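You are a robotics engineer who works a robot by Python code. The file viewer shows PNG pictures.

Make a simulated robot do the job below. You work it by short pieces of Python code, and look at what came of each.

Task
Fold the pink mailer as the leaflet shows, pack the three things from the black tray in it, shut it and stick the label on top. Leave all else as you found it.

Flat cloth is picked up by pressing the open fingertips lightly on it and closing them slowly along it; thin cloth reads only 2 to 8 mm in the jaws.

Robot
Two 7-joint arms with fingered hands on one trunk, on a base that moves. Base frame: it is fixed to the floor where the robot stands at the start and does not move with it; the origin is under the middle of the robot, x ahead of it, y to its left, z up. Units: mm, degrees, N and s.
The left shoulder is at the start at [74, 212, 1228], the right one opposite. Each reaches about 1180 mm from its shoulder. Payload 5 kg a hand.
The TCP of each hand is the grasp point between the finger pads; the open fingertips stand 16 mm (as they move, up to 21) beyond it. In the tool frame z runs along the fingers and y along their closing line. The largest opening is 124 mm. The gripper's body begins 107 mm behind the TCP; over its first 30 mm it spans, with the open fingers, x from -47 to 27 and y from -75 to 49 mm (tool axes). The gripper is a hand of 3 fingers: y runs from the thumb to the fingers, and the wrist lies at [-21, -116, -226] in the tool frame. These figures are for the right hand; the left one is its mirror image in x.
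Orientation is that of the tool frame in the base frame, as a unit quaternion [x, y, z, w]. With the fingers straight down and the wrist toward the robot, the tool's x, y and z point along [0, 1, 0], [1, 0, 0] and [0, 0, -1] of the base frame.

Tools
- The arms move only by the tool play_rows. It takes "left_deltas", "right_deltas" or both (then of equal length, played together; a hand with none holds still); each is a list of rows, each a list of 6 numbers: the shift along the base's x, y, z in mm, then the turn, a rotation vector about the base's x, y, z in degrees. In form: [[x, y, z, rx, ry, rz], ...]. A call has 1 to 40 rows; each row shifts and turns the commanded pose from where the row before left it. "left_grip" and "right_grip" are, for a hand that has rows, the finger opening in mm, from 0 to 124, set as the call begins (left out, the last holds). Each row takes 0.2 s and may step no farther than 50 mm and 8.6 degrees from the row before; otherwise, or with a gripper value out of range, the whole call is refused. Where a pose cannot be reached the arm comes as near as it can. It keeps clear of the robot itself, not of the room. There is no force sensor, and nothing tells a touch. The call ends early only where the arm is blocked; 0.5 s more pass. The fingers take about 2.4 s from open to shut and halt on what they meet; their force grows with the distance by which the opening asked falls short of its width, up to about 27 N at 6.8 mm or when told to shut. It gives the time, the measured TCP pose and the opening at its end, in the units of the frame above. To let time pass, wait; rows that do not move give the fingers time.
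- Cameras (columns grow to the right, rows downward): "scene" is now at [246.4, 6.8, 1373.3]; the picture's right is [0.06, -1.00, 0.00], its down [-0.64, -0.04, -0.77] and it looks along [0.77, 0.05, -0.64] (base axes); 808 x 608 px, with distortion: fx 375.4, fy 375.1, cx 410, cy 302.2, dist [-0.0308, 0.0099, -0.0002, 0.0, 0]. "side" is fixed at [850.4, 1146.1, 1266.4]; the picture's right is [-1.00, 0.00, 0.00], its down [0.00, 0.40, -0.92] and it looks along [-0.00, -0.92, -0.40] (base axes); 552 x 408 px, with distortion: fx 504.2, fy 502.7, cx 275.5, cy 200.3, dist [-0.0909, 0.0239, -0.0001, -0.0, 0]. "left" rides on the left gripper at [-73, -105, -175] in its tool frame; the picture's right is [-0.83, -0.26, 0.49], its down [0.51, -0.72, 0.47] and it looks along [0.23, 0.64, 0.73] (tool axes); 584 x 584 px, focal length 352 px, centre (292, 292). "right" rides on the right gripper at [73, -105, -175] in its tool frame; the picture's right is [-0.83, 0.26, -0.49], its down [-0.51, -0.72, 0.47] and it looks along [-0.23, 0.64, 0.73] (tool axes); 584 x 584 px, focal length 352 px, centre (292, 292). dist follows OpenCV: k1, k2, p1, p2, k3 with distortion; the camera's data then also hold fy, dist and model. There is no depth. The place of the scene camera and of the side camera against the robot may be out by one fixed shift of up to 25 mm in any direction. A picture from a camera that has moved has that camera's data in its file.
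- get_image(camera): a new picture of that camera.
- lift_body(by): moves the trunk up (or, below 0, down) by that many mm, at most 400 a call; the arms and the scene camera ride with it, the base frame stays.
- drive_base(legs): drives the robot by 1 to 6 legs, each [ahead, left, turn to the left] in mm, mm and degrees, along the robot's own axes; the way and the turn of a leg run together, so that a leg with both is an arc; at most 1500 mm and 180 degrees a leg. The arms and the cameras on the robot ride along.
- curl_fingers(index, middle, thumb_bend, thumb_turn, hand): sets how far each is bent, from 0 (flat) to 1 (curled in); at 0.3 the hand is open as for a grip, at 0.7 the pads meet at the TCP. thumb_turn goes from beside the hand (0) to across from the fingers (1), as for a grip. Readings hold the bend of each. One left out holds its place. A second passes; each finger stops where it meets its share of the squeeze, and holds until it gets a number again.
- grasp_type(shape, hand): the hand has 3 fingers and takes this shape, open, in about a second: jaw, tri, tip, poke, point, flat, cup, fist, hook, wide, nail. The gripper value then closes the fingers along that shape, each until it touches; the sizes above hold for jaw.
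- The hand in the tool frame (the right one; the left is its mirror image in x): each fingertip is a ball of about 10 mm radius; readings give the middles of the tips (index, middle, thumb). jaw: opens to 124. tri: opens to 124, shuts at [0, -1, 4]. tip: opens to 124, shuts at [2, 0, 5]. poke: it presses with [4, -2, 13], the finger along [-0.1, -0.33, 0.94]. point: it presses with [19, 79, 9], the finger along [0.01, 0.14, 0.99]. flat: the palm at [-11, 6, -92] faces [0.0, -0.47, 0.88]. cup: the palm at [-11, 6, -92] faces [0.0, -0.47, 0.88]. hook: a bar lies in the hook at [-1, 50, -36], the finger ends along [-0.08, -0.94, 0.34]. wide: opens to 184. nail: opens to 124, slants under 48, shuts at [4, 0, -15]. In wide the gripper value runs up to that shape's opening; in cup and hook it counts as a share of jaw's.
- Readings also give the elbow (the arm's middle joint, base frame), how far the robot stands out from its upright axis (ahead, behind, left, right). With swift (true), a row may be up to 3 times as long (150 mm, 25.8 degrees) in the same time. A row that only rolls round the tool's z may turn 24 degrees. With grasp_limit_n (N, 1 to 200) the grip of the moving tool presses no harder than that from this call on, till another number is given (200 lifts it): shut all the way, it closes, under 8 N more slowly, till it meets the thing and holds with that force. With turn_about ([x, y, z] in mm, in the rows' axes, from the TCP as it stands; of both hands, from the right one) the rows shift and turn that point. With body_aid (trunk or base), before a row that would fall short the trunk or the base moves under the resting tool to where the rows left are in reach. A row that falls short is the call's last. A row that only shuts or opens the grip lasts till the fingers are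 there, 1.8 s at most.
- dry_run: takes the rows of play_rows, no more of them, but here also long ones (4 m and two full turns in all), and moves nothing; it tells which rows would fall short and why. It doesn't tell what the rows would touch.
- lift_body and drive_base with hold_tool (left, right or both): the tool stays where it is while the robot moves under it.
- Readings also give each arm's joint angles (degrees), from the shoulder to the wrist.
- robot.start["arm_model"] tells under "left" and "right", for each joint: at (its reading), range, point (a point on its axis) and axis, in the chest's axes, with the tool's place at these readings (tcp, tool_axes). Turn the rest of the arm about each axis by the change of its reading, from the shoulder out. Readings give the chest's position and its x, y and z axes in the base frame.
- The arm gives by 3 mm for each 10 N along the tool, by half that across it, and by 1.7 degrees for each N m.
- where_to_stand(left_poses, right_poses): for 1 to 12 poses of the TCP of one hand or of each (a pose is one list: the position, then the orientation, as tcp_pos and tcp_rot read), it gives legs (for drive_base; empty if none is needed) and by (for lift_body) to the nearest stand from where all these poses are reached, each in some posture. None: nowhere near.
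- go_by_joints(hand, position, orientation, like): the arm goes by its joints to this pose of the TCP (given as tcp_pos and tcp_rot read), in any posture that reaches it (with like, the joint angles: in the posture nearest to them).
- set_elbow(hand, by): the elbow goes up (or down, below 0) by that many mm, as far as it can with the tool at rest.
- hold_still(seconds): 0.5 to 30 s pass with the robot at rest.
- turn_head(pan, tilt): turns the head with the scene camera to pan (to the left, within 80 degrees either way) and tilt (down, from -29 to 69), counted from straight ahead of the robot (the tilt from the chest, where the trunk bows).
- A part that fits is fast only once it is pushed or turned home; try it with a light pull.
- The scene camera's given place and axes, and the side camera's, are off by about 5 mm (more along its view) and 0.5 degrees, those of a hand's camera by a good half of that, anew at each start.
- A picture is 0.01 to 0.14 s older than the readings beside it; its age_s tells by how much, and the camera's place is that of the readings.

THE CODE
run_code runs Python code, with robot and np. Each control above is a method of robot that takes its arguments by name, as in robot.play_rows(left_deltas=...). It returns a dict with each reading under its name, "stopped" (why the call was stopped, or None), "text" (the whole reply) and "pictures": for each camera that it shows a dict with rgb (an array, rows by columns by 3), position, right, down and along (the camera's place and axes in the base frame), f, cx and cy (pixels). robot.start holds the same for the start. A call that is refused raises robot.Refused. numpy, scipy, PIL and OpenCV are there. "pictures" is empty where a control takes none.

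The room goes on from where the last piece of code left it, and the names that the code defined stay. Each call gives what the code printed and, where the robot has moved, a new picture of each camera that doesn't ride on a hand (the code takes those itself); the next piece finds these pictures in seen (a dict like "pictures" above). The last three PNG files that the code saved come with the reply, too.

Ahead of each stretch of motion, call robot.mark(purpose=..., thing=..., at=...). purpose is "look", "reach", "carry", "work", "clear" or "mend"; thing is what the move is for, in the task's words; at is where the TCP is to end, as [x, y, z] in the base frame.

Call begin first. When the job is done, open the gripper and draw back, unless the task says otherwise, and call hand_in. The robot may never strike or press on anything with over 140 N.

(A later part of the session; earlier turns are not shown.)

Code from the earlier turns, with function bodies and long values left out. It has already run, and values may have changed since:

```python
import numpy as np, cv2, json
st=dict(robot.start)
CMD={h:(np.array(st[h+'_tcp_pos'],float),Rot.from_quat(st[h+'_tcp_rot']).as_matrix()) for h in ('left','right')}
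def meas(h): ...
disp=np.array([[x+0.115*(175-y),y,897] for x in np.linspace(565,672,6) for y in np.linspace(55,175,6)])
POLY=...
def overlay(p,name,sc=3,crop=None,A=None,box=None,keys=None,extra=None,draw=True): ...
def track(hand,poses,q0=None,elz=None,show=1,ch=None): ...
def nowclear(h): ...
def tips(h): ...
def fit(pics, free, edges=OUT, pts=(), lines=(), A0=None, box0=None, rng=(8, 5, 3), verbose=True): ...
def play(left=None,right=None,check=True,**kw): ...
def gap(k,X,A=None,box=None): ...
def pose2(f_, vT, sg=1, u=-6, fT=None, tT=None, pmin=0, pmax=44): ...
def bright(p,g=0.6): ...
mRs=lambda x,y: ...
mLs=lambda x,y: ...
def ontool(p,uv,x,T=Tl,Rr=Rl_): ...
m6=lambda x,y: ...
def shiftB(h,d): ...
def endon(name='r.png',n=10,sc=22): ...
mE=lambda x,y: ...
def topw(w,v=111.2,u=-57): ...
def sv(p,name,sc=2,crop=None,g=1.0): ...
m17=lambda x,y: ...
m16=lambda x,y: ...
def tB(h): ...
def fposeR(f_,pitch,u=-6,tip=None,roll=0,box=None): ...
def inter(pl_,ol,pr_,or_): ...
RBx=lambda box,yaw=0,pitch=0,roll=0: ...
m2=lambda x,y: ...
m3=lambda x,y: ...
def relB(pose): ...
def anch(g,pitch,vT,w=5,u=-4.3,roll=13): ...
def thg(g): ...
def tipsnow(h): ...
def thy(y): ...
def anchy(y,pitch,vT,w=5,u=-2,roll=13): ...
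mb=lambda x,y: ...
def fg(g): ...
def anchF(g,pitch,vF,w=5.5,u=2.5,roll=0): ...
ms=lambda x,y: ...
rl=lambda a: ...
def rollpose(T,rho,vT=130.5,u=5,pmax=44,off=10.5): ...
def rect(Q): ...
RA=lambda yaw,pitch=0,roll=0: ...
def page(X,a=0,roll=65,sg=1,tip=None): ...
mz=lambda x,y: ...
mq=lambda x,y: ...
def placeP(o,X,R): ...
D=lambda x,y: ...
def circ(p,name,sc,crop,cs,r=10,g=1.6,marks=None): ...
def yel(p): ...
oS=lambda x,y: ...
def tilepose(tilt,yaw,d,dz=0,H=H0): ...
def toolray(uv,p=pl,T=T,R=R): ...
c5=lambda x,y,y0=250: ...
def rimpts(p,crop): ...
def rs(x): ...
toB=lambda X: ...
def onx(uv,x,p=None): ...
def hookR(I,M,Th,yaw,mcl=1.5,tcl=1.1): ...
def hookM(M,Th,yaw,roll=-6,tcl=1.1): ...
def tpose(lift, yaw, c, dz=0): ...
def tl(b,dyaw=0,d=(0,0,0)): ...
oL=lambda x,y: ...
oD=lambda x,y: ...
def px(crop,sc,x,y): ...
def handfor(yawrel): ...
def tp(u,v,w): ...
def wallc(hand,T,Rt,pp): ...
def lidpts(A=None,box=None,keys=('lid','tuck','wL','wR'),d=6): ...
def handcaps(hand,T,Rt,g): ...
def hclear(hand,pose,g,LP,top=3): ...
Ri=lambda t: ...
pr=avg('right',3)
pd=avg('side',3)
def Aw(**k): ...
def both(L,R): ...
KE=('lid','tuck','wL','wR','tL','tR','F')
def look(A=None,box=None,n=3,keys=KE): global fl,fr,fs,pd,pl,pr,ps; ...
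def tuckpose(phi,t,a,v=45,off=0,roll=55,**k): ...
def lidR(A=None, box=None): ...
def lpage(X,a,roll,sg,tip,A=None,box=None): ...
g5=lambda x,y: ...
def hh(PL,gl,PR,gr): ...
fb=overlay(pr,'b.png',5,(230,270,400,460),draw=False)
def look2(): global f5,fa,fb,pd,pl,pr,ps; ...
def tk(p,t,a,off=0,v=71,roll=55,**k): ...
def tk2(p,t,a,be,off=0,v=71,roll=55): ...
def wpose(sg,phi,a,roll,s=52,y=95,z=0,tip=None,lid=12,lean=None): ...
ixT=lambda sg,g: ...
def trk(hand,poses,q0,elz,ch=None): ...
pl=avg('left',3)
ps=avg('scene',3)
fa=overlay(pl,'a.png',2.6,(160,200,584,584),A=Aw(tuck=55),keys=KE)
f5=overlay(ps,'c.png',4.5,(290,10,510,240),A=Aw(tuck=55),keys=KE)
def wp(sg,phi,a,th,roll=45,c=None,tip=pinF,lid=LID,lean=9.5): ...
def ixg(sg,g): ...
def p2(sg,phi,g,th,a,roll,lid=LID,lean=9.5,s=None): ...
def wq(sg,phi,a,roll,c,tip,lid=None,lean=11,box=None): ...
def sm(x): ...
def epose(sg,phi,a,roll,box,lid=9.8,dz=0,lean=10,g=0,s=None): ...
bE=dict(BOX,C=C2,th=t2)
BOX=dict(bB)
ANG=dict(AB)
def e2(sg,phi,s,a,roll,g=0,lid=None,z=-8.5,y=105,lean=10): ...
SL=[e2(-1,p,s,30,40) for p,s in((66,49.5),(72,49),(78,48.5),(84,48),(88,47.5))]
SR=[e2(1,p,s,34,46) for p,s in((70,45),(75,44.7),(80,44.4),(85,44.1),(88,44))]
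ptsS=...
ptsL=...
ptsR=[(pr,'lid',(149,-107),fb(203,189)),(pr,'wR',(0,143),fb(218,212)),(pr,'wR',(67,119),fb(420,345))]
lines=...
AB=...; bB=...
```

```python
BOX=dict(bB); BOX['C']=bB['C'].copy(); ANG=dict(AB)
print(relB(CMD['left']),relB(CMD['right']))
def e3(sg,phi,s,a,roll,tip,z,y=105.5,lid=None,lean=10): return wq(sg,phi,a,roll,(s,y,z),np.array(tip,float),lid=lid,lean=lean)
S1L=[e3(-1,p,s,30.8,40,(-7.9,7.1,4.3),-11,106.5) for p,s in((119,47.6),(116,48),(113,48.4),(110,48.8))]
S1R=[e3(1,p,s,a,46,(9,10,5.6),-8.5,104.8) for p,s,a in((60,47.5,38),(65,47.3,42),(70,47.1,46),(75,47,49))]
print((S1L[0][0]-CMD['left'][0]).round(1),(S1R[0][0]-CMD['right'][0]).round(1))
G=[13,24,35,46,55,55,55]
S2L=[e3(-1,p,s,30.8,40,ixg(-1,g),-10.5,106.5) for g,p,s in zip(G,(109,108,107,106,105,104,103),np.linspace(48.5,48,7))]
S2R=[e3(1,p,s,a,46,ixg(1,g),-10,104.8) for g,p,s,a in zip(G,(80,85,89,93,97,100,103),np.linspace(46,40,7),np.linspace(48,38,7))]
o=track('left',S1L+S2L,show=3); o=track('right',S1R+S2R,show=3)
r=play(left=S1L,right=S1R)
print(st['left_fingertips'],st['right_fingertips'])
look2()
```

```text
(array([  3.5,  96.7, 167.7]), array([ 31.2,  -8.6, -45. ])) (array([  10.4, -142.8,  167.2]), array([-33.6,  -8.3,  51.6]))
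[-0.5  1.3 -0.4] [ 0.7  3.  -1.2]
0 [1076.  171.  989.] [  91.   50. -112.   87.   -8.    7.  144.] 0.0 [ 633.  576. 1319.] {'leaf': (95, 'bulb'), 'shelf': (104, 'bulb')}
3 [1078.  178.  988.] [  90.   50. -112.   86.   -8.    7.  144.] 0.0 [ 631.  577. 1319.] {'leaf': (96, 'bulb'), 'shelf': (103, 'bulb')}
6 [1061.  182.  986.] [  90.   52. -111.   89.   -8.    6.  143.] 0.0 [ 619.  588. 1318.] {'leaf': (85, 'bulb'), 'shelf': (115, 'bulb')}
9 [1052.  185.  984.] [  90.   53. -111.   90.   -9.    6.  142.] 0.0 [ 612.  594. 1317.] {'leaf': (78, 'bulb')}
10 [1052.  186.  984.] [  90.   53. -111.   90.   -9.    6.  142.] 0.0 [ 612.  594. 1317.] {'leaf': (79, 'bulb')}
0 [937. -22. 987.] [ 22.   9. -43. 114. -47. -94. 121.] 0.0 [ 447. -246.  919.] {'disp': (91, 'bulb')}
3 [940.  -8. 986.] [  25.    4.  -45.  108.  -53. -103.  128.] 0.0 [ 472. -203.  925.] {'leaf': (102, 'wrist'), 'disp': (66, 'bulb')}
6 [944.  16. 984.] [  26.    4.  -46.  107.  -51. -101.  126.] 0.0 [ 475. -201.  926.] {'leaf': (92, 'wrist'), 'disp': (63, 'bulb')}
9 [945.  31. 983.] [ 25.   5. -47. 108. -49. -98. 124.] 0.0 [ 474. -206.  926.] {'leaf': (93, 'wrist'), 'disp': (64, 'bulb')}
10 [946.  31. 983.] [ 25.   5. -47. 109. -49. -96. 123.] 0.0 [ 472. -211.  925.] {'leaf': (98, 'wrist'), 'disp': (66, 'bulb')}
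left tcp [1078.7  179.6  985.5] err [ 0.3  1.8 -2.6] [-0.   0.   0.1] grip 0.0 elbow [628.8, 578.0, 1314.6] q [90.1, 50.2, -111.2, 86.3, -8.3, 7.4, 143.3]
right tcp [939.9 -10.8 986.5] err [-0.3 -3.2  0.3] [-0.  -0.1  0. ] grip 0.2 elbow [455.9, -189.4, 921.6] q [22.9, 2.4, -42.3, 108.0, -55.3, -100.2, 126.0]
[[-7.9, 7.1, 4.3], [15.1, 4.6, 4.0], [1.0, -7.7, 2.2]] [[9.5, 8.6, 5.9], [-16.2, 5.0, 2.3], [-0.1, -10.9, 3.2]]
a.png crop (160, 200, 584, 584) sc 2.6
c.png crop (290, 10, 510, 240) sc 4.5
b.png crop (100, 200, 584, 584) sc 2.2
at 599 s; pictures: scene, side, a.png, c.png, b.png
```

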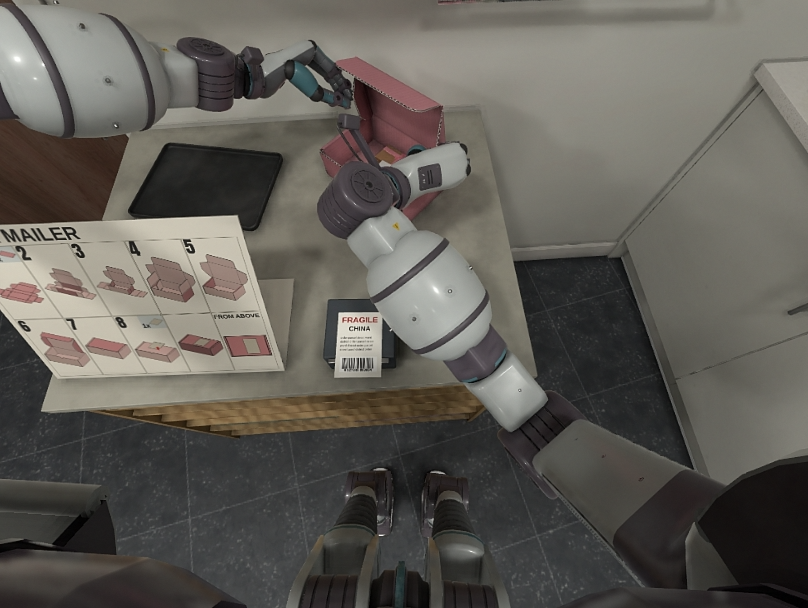

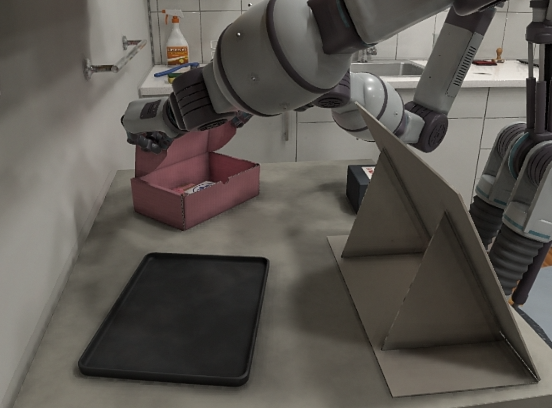

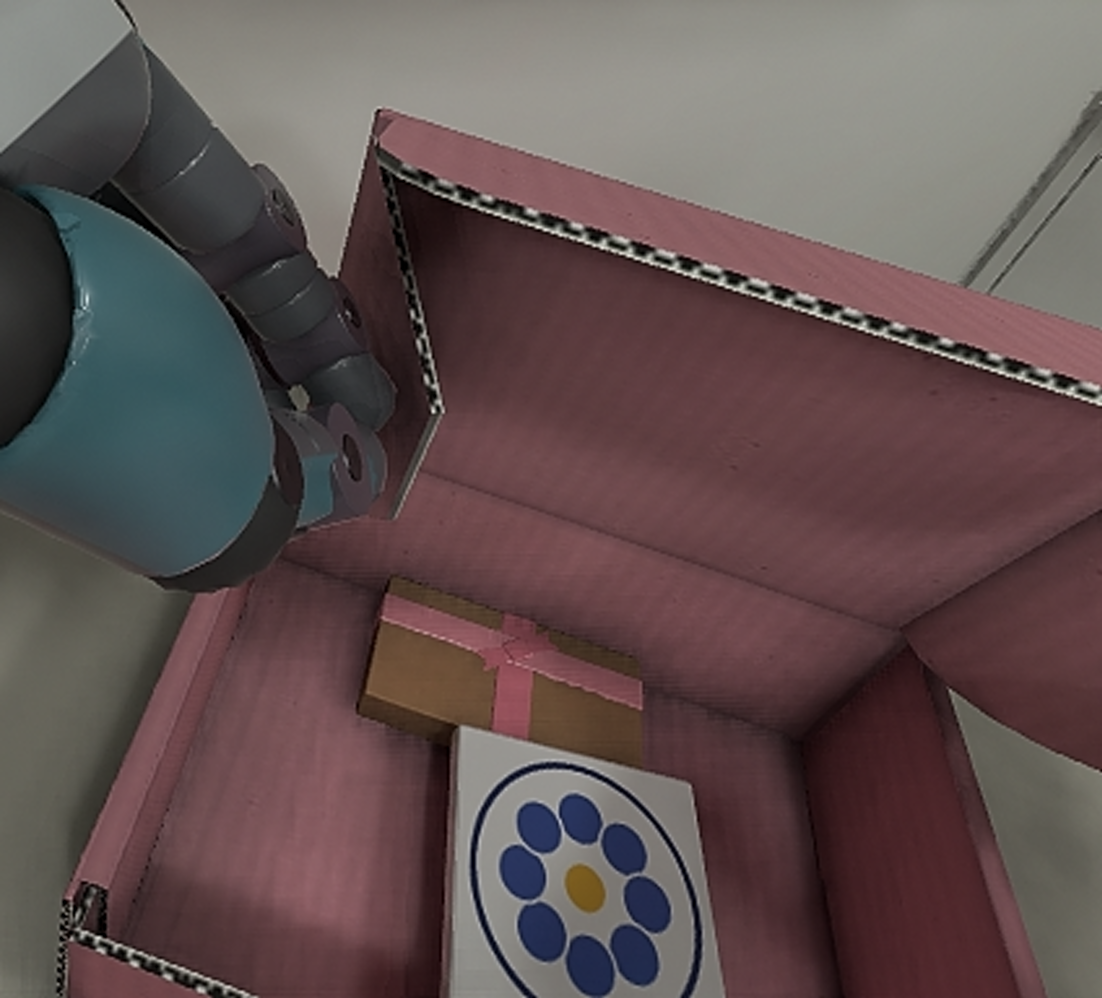

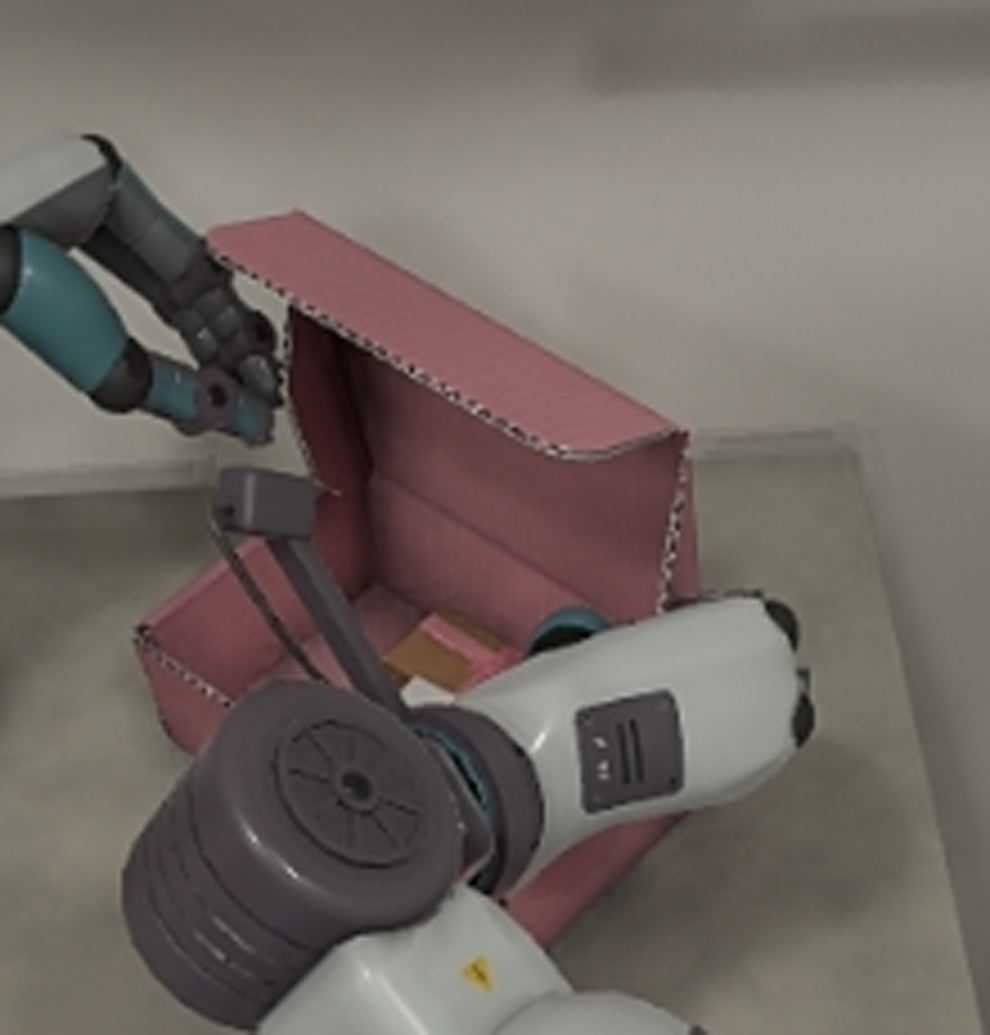

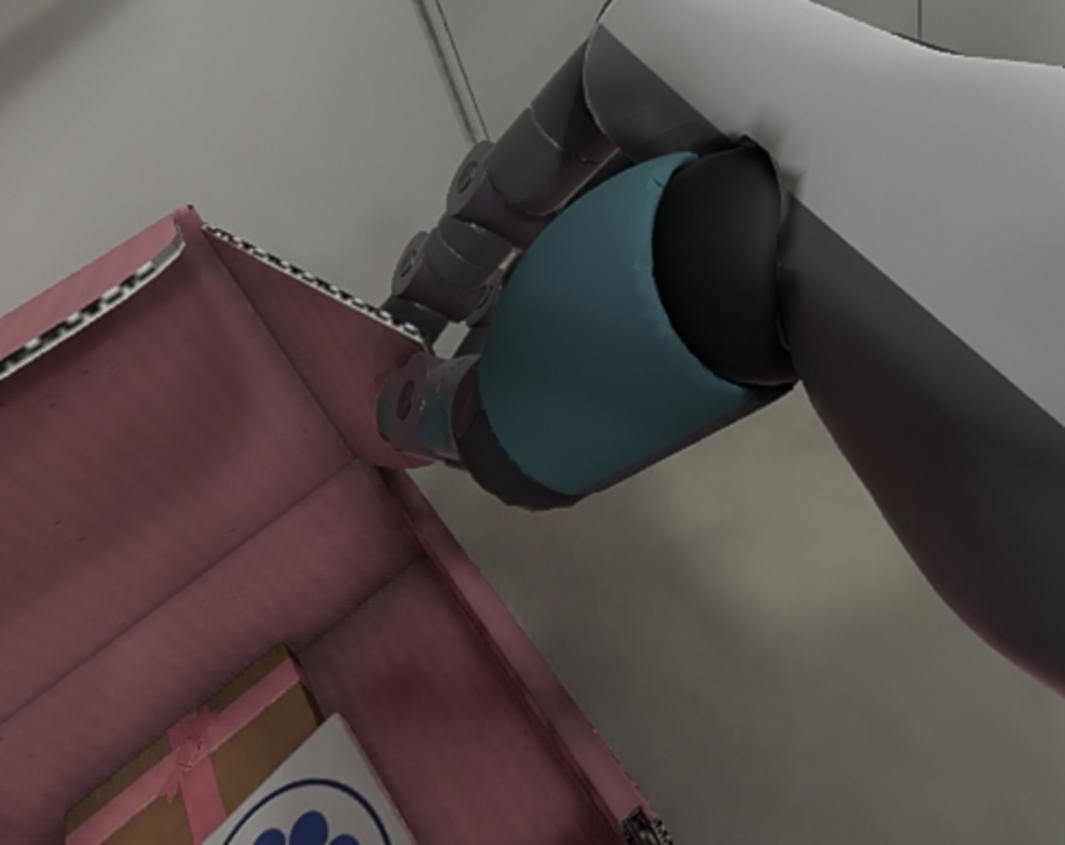

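```python
ptsS=[(ps,'F',(74.5,-116),f5(136,643)),(ps,'F',(0,-116),f5(168,735)),(ps,'lid',(149,-107),f5(689,433)),(ps,'lid',(149,107),f5(298,211))]
ptsL=[(pl,'lid',(149,107),fa(380,111)),(pl,'wL',(67,-119),fa(438,410)),(pl,'wL',(67,-65),fa(394,517)),(pl,'lid',(0,-107),fa(902,631))]
ptsR=[(pr,'lid',(149,-107),fb(190,207)),(pr,'wR',(0,143),fb(204,228)),(pr,'wR',(67,119),fb(423,341)),(pr,'lid',(0,-107),fb(355,459))]
lines=[(pl,'lid',(0,107),(0,-107),fa(440,478)),(pl,'lid',(0,107),(149,107),fa(340,275)),(pr,'lid',(0,107),(0,-107),fb(20,707))]
AB,bB=fit([pl],['x','y','z','th','lid','wL','wR','K'],edges={},pts=ptsS+ptsL+ptsR,lines=lines,A0=Aw(wL=118,wR=65),box0=BOX)
print(gap('wL',tips('left'),AB,bB).round(1)); print(gap('wR',tips('right'),AB,bB).round(1))
overlay(pr,'b.png',2.2,(100,200,584,584),A=AB,box=bB,keys=KE)
```

```text
pose [1019.9  103.7  821.6] -37.71 {'lid': 12.5, 'wL': 119.9, 'wR': 62.2, 'K': 88.6} rms 1.0 []
[-0.7 -1.   1.   1.3  0.1  0.3  0.4  0.2  1.7 -0.6  0.7 -0.  -0.7  1.1 -2.5 -1.6 -1.2  1.6 -3.1 -1.3  1.   0.4  0.6  0.5  1.6 -1.5 -0.8]
[[  50.1 -104.5  -11.7]
 [  53.2  -90.1  -29.6]
 [  65.1 -100.7  -19.6]]
[[ 49.6 105.1  -9.8]
 [ 70.6  89.4 -10.9]
 [ 62.6 100.4   7.2]]
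b.png crop (100, 200, 584, 584) sc 2.2
at 599 s; pictures: b.png
```

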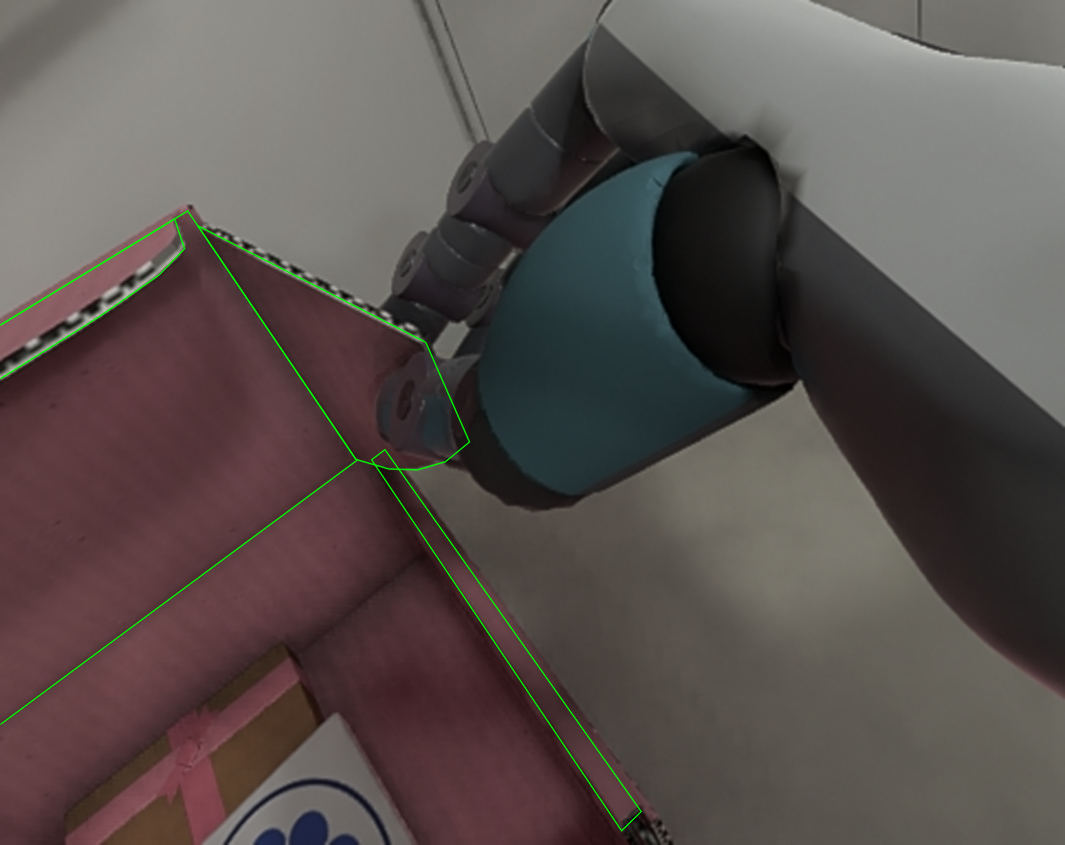

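```python
import inspect
BOX=dict(bB);BOX['C']=bB['C'].copy();ANG=dict(AB)
print(BOX);print(ANG)
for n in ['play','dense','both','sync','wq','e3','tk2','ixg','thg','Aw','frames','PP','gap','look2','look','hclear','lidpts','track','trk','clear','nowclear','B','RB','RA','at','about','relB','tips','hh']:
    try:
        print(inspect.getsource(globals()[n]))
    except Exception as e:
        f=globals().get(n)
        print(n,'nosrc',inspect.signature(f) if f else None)
```

```text
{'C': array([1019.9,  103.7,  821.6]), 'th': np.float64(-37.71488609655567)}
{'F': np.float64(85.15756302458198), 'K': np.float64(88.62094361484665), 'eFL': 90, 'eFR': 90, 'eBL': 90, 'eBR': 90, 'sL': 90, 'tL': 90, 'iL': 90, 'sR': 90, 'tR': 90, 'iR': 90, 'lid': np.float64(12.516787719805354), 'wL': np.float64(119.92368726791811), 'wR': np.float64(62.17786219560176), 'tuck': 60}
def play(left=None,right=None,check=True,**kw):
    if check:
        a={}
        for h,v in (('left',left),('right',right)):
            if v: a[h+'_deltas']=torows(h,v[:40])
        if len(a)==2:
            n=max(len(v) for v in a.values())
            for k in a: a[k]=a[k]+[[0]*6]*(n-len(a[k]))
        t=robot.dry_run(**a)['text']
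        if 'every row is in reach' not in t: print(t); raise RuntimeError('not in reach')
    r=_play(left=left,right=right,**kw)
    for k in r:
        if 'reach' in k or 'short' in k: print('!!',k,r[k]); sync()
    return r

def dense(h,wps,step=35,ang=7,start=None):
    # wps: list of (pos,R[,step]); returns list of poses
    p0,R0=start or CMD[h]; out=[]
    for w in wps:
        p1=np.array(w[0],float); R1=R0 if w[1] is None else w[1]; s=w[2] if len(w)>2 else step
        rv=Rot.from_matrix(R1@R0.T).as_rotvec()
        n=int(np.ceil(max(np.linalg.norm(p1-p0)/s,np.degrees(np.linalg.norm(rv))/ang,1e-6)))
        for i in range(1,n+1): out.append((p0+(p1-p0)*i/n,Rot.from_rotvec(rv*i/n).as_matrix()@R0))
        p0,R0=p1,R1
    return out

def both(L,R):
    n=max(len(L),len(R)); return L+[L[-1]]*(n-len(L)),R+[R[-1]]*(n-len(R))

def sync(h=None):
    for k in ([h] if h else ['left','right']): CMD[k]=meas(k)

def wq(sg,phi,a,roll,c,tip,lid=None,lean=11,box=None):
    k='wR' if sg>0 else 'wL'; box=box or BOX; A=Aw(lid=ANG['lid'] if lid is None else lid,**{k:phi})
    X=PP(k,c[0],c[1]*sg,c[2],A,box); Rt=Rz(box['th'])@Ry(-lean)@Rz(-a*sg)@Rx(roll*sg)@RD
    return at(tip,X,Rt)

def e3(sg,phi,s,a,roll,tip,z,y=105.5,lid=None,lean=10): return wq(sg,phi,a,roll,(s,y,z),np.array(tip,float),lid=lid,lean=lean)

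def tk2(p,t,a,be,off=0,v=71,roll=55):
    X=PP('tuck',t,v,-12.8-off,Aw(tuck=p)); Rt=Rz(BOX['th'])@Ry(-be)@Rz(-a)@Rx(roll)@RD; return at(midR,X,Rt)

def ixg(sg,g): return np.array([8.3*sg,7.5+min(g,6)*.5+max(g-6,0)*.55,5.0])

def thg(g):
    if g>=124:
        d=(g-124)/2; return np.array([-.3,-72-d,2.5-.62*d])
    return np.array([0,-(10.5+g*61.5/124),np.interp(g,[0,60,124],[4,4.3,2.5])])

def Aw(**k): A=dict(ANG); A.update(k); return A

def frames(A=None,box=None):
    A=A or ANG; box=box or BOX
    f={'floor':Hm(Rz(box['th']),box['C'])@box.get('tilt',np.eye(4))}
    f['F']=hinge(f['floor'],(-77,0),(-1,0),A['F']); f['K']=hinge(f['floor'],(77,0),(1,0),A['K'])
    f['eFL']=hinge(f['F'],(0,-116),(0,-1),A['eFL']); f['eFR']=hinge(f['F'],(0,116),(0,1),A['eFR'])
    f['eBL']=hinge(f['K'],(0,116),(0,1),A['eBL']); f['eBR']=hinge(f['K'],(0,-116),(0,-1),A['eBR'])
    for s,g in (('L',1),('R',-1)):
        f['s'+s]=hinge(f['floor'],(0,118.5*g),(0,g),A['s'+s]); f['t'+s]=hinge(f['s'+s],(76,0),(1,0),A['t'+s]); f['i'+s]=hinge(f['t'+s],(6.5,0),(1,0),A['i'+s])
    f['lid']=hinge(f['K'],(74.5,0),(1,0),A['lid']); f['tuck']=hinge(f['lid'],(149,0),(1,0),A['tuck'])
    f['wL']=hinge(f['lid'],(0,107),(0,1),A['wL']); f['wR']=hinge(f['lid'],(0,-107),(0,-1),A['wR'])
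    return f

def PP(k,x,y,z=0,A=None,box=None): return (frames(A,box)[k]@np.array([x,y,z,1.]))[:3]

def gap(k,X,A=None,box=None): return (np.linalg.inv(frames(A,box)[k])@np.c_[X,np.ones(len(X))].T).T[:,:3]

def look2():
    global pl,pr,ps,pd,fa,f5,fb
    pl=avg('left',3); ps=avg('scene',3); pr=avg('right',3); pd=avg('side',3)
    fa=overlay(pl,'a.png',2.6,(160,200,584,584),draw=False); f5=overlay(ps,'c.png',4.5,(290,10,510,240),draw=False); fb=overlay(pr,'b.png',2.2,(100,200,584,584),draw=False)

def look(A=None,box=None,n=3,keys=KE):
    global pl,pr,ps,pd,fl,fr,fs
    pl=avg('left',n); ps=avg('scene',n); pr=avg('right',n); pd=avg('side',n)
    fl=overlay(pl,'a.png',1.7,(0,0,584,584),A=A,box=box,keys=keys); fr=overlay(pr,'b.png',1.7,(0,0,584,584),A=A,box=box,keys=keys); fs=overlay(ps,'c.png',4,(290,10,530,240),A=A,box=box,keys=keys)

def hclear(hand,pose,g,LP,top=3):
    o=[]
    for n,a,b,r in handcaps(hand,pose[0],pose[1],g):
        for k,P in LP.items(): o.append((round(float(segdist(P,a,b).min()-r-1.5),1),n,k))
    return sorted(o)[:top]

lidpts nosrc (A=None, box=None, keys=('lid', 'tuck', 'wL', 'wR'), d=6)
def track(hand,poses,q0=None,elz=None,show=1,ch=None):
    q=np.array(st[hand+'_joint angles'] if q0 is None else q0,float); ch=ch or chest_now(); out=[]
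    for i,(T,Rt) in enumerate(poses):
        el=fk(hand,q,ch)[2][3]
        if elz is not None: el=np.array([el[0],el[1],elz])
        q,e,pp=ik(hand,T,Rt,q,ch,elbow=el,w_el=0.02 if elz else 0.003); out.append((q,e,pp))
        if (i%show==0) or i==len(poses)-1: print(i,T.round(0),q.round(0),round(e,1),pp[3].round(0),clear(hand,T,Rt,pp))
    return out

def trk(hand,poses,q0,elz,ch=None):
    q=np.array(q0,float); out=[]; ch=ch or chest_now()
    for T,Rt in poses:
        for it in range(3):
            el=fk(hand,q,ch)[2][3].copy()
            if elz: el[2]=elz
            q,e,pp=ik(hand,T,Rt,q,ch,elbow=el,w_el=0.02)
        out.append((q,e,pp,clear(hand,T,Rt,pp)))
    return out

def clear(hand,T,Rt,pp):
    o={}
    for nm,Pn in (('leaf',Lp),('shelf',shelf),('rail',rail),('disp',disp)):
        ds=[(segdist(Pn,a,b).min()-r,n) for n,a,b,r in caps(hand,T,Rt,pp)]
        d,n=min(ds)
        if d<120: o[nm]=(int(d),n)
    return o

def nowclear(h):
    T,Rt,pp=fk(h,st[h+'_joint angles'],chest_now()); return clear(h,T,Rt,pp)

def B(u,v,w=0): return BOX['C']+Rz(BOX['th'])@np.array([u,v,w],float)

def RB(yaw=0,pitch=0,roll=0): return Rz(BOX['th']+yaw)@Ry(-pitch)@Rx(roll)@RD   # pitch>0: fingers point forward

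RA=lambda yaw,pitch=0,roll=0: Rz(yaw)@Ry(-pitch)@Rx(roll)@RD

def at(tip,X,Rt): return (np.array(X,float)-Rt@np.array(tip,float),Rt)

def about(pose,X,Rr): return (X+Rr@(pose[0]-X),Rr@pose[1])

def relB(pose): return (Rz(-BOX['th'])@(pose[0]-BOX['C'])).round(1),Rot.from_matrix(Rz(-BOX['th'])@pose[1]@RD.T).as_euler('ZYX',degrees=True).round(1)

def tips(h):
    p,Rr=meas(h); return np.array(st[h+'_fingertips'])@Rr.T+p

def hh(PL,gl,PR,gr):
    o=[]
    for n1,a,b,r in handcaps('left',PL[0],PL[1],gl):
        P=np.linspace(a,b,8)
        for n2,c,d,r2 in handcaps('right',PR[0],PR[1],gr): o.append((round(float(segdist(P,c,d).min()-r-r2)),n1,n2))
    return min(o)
at 599 s; pictures: none, as the robot has not moved
```

```python
look()
print(POLY['wL'],POLY['wR'],POLY['tuck'],POLY['lid'])
print(meas('left'),meas('right'))
print(tips('left'),tips('right'))
print(gap('wL',tips('left')),gap('wR',tips('right')))
print(relB(meas('left')),relB(meas('right')))
print([k for k in st.keys()])
```

```text
a.png crop (0, 0, 584, 584) sc 1.7
b.png crop (0, 0, 584, 584) sc 1.7
c.png crop (290, 10, 530, 240) sc 4
[(0, -1), (18, -7), (35, -20), (52, -40), (67, -65), (67, -119), (0, -143)] [(0, 1), (18, 7), (35, 20), (52, 40), (67, 65), (67, 119), (0, 143)] [(0, -103), (55, -103), (66, -97), (70, -85), (70, 85), (66, 97), (55, 103), (0, 103)] [(0, -107), (149, -107), (149, 107), (0, 107)]
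(array([1078.7,  179.6,  985.5]), array([[ 0.2,  1. ,  0. ],
       [ 0.7, -0.1, -0.7],
       [-0.7,  0.1, -0.7]])) (array([939.9, -10.8, 986.5]), array([[ 0.6,  0.1,  0.8],
       [ 0.1, -1. , -0. ],
       [ 0.8,  0.1, -0.6]]))
[[1084.4  170.3  989.1]
 [1086.1  186.7  972.8]
 [1071.4  179.5  982.1]] [[950.7 -18.3 991.6]
 [932.5 -17.8 972.8]
 [941.8  -0.1 983.3]]
[[  50.1 -104.5  -11.7]
 [  53.2  -90.1  -29.6]
 [  65.1 -100.7  -19.6]] [[ 49.6 105.1  -9.8]
 [ 70.6  89.4 -10.9]
 [ 62.6 100.4   7.2]]
(array([  0.1,  96. , 163.9]), array([ 31.6,  -8.5, -45.2])) (array([   6.8, -139.5,  164.9]), array([-49.2,  -6.6,  53.7]))
['stopped', 'text', 'time_s', 'left_tcp_pos', 'left_tcp_rot', 'left_grip_width', 'left_shape', 'left_bend', 'left_fingertips', 'left_joint angles', 'left_elbow', 'right_tcp_pos', 'right_tcp_rot', 'right_grip_width', 'right_shape', 'right_bend', 'right_fingertips', 'right_joint angles', 'right_elbow', 'trunk travel left (down, up)', 'robot x, y, heading', 'stands out', 'chest position', 'chest axes', 'head pan, tilt', 'pictures', 'arm_model', "left joints allow a turn about the tool's z of", 'stopped in leg 1', "right joints allow a turn about the tool's z of", 'right hand out of reach, approached as far as the arm can', 'taken', 'stopped in row 11 (left hand)']
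at 599 s; pictures: a.png, b.png, c.png
```

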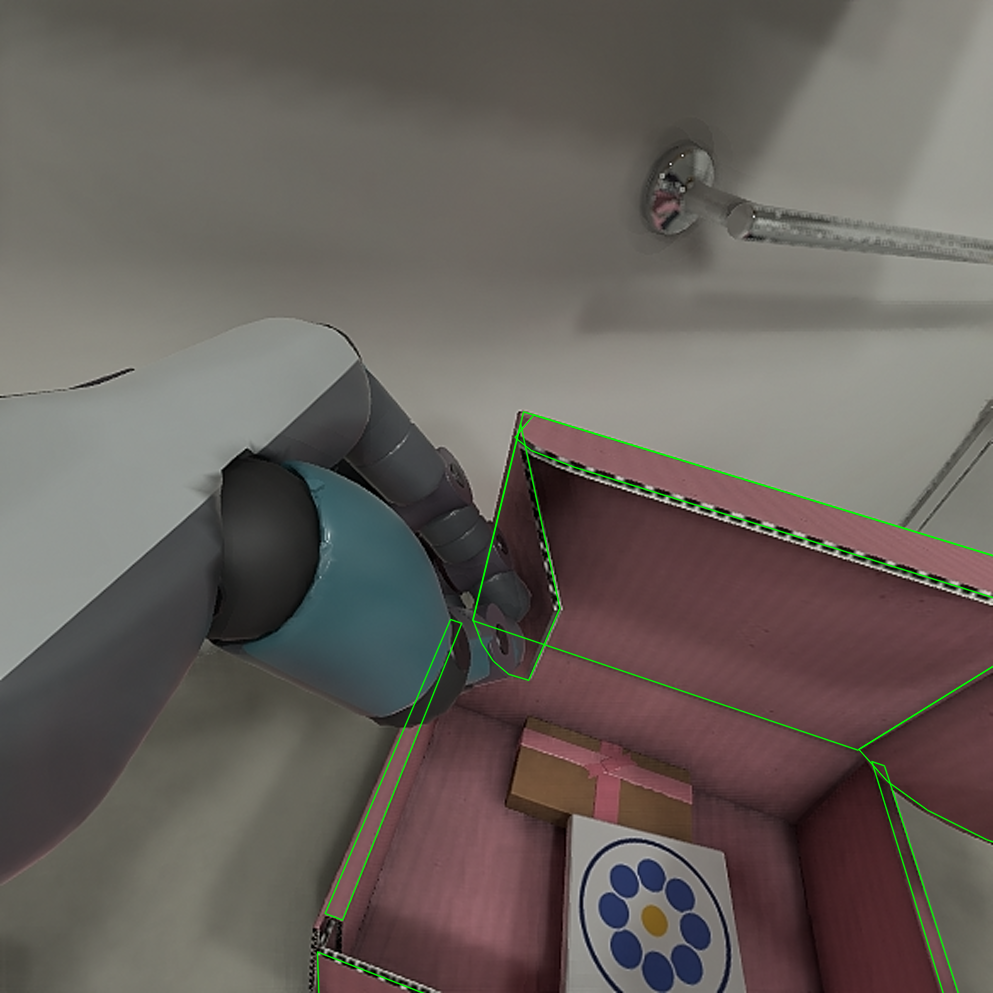

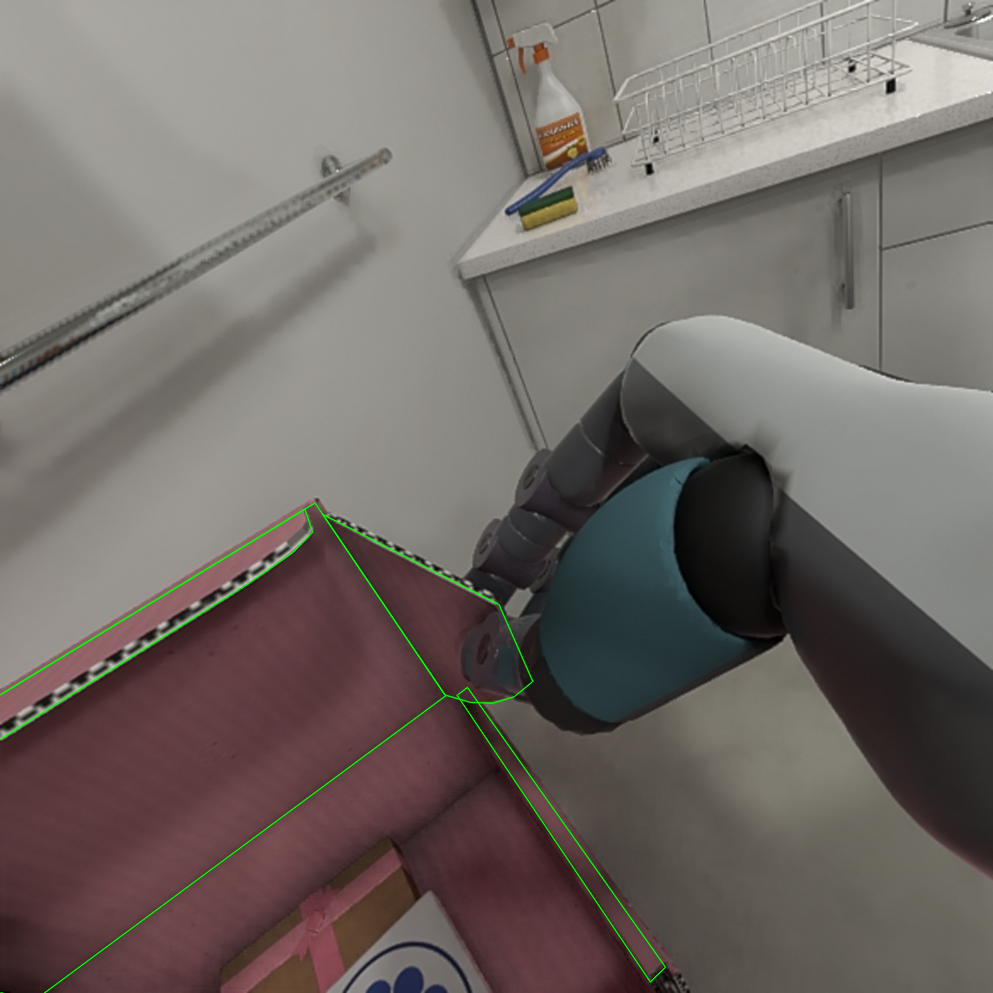

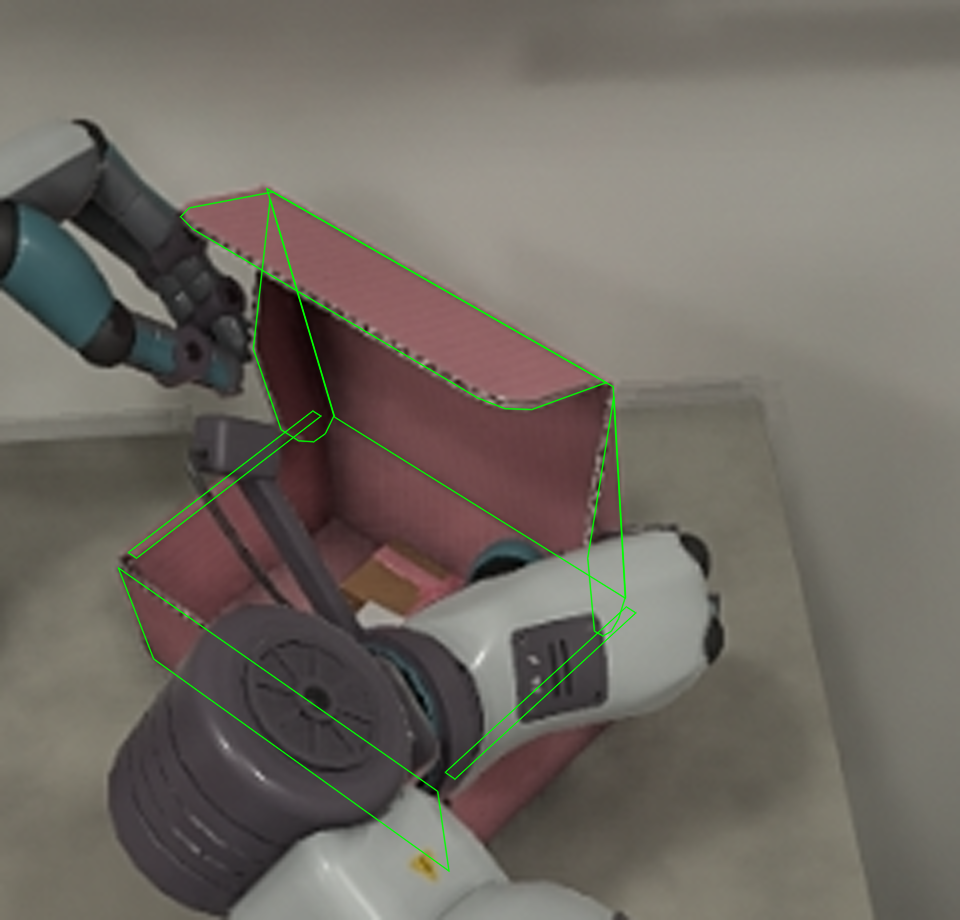

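```python
overlay(ps,'a.png',1.7,(0,0,808,608))
overlay(pd,'b.png',3.0,(60,0,552,408))
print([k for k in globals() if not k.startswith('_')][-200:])
print(disp.min(0),disp.max(0))
```

```text
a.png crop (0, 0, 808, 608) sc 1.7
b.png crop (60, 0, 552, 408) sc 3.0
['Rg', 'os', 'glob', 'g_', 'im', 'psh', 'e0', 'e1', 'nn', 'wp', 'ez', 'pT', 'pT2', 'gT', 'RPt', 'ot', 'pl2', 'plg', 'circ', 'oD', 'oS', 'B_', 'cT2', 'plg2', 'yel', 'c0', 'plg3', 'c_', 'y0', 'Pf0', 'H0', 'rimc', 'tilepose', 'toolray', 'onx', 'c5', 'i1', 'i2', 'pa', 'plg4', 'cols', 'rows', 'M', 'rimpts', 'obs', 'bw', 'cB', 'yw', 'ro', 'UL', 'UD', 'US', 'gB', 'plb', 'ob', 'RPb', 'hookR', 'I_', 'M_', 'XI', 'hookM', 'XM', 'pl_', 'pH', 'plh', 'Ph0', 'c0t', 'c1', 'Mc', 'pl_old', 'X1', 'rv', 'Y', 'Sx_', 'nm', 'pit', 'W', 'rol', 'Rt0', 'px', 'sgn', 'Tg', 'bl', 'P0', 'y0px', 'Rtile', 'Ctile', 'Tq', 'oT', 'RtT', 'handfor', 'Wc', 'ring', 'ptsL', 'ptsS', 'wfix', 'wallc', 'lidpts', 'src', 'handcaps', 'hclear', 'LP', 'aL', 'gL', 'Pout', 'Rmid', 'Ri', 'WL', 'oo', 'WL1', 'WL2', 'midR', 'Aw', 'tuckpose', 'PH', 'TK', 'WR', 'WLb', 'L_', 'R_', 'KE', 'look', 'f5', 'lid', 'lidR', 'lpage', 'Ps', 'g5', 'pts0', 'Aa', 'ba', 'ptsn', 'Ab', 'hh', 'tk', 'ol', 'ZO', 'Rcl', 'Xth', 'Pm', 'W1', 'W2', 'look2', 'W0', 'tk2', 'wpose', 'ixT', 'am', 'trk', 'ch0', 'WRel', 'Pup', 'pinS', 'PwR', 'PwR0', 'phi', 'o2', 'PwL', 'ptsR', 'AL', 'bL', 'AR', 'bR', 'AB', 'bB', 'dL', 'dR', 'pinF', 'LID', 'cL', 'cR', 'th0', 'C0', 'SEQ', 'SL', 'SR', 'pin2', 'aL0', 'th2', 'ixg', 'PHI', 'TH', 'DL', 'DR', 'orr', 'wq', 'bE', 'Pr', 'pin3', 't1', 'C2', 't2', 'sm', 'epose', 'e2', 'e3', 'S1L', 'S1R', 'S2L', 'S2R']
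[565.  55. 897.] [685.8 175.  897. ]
at 599 s; pictures: a.png, b.png
```

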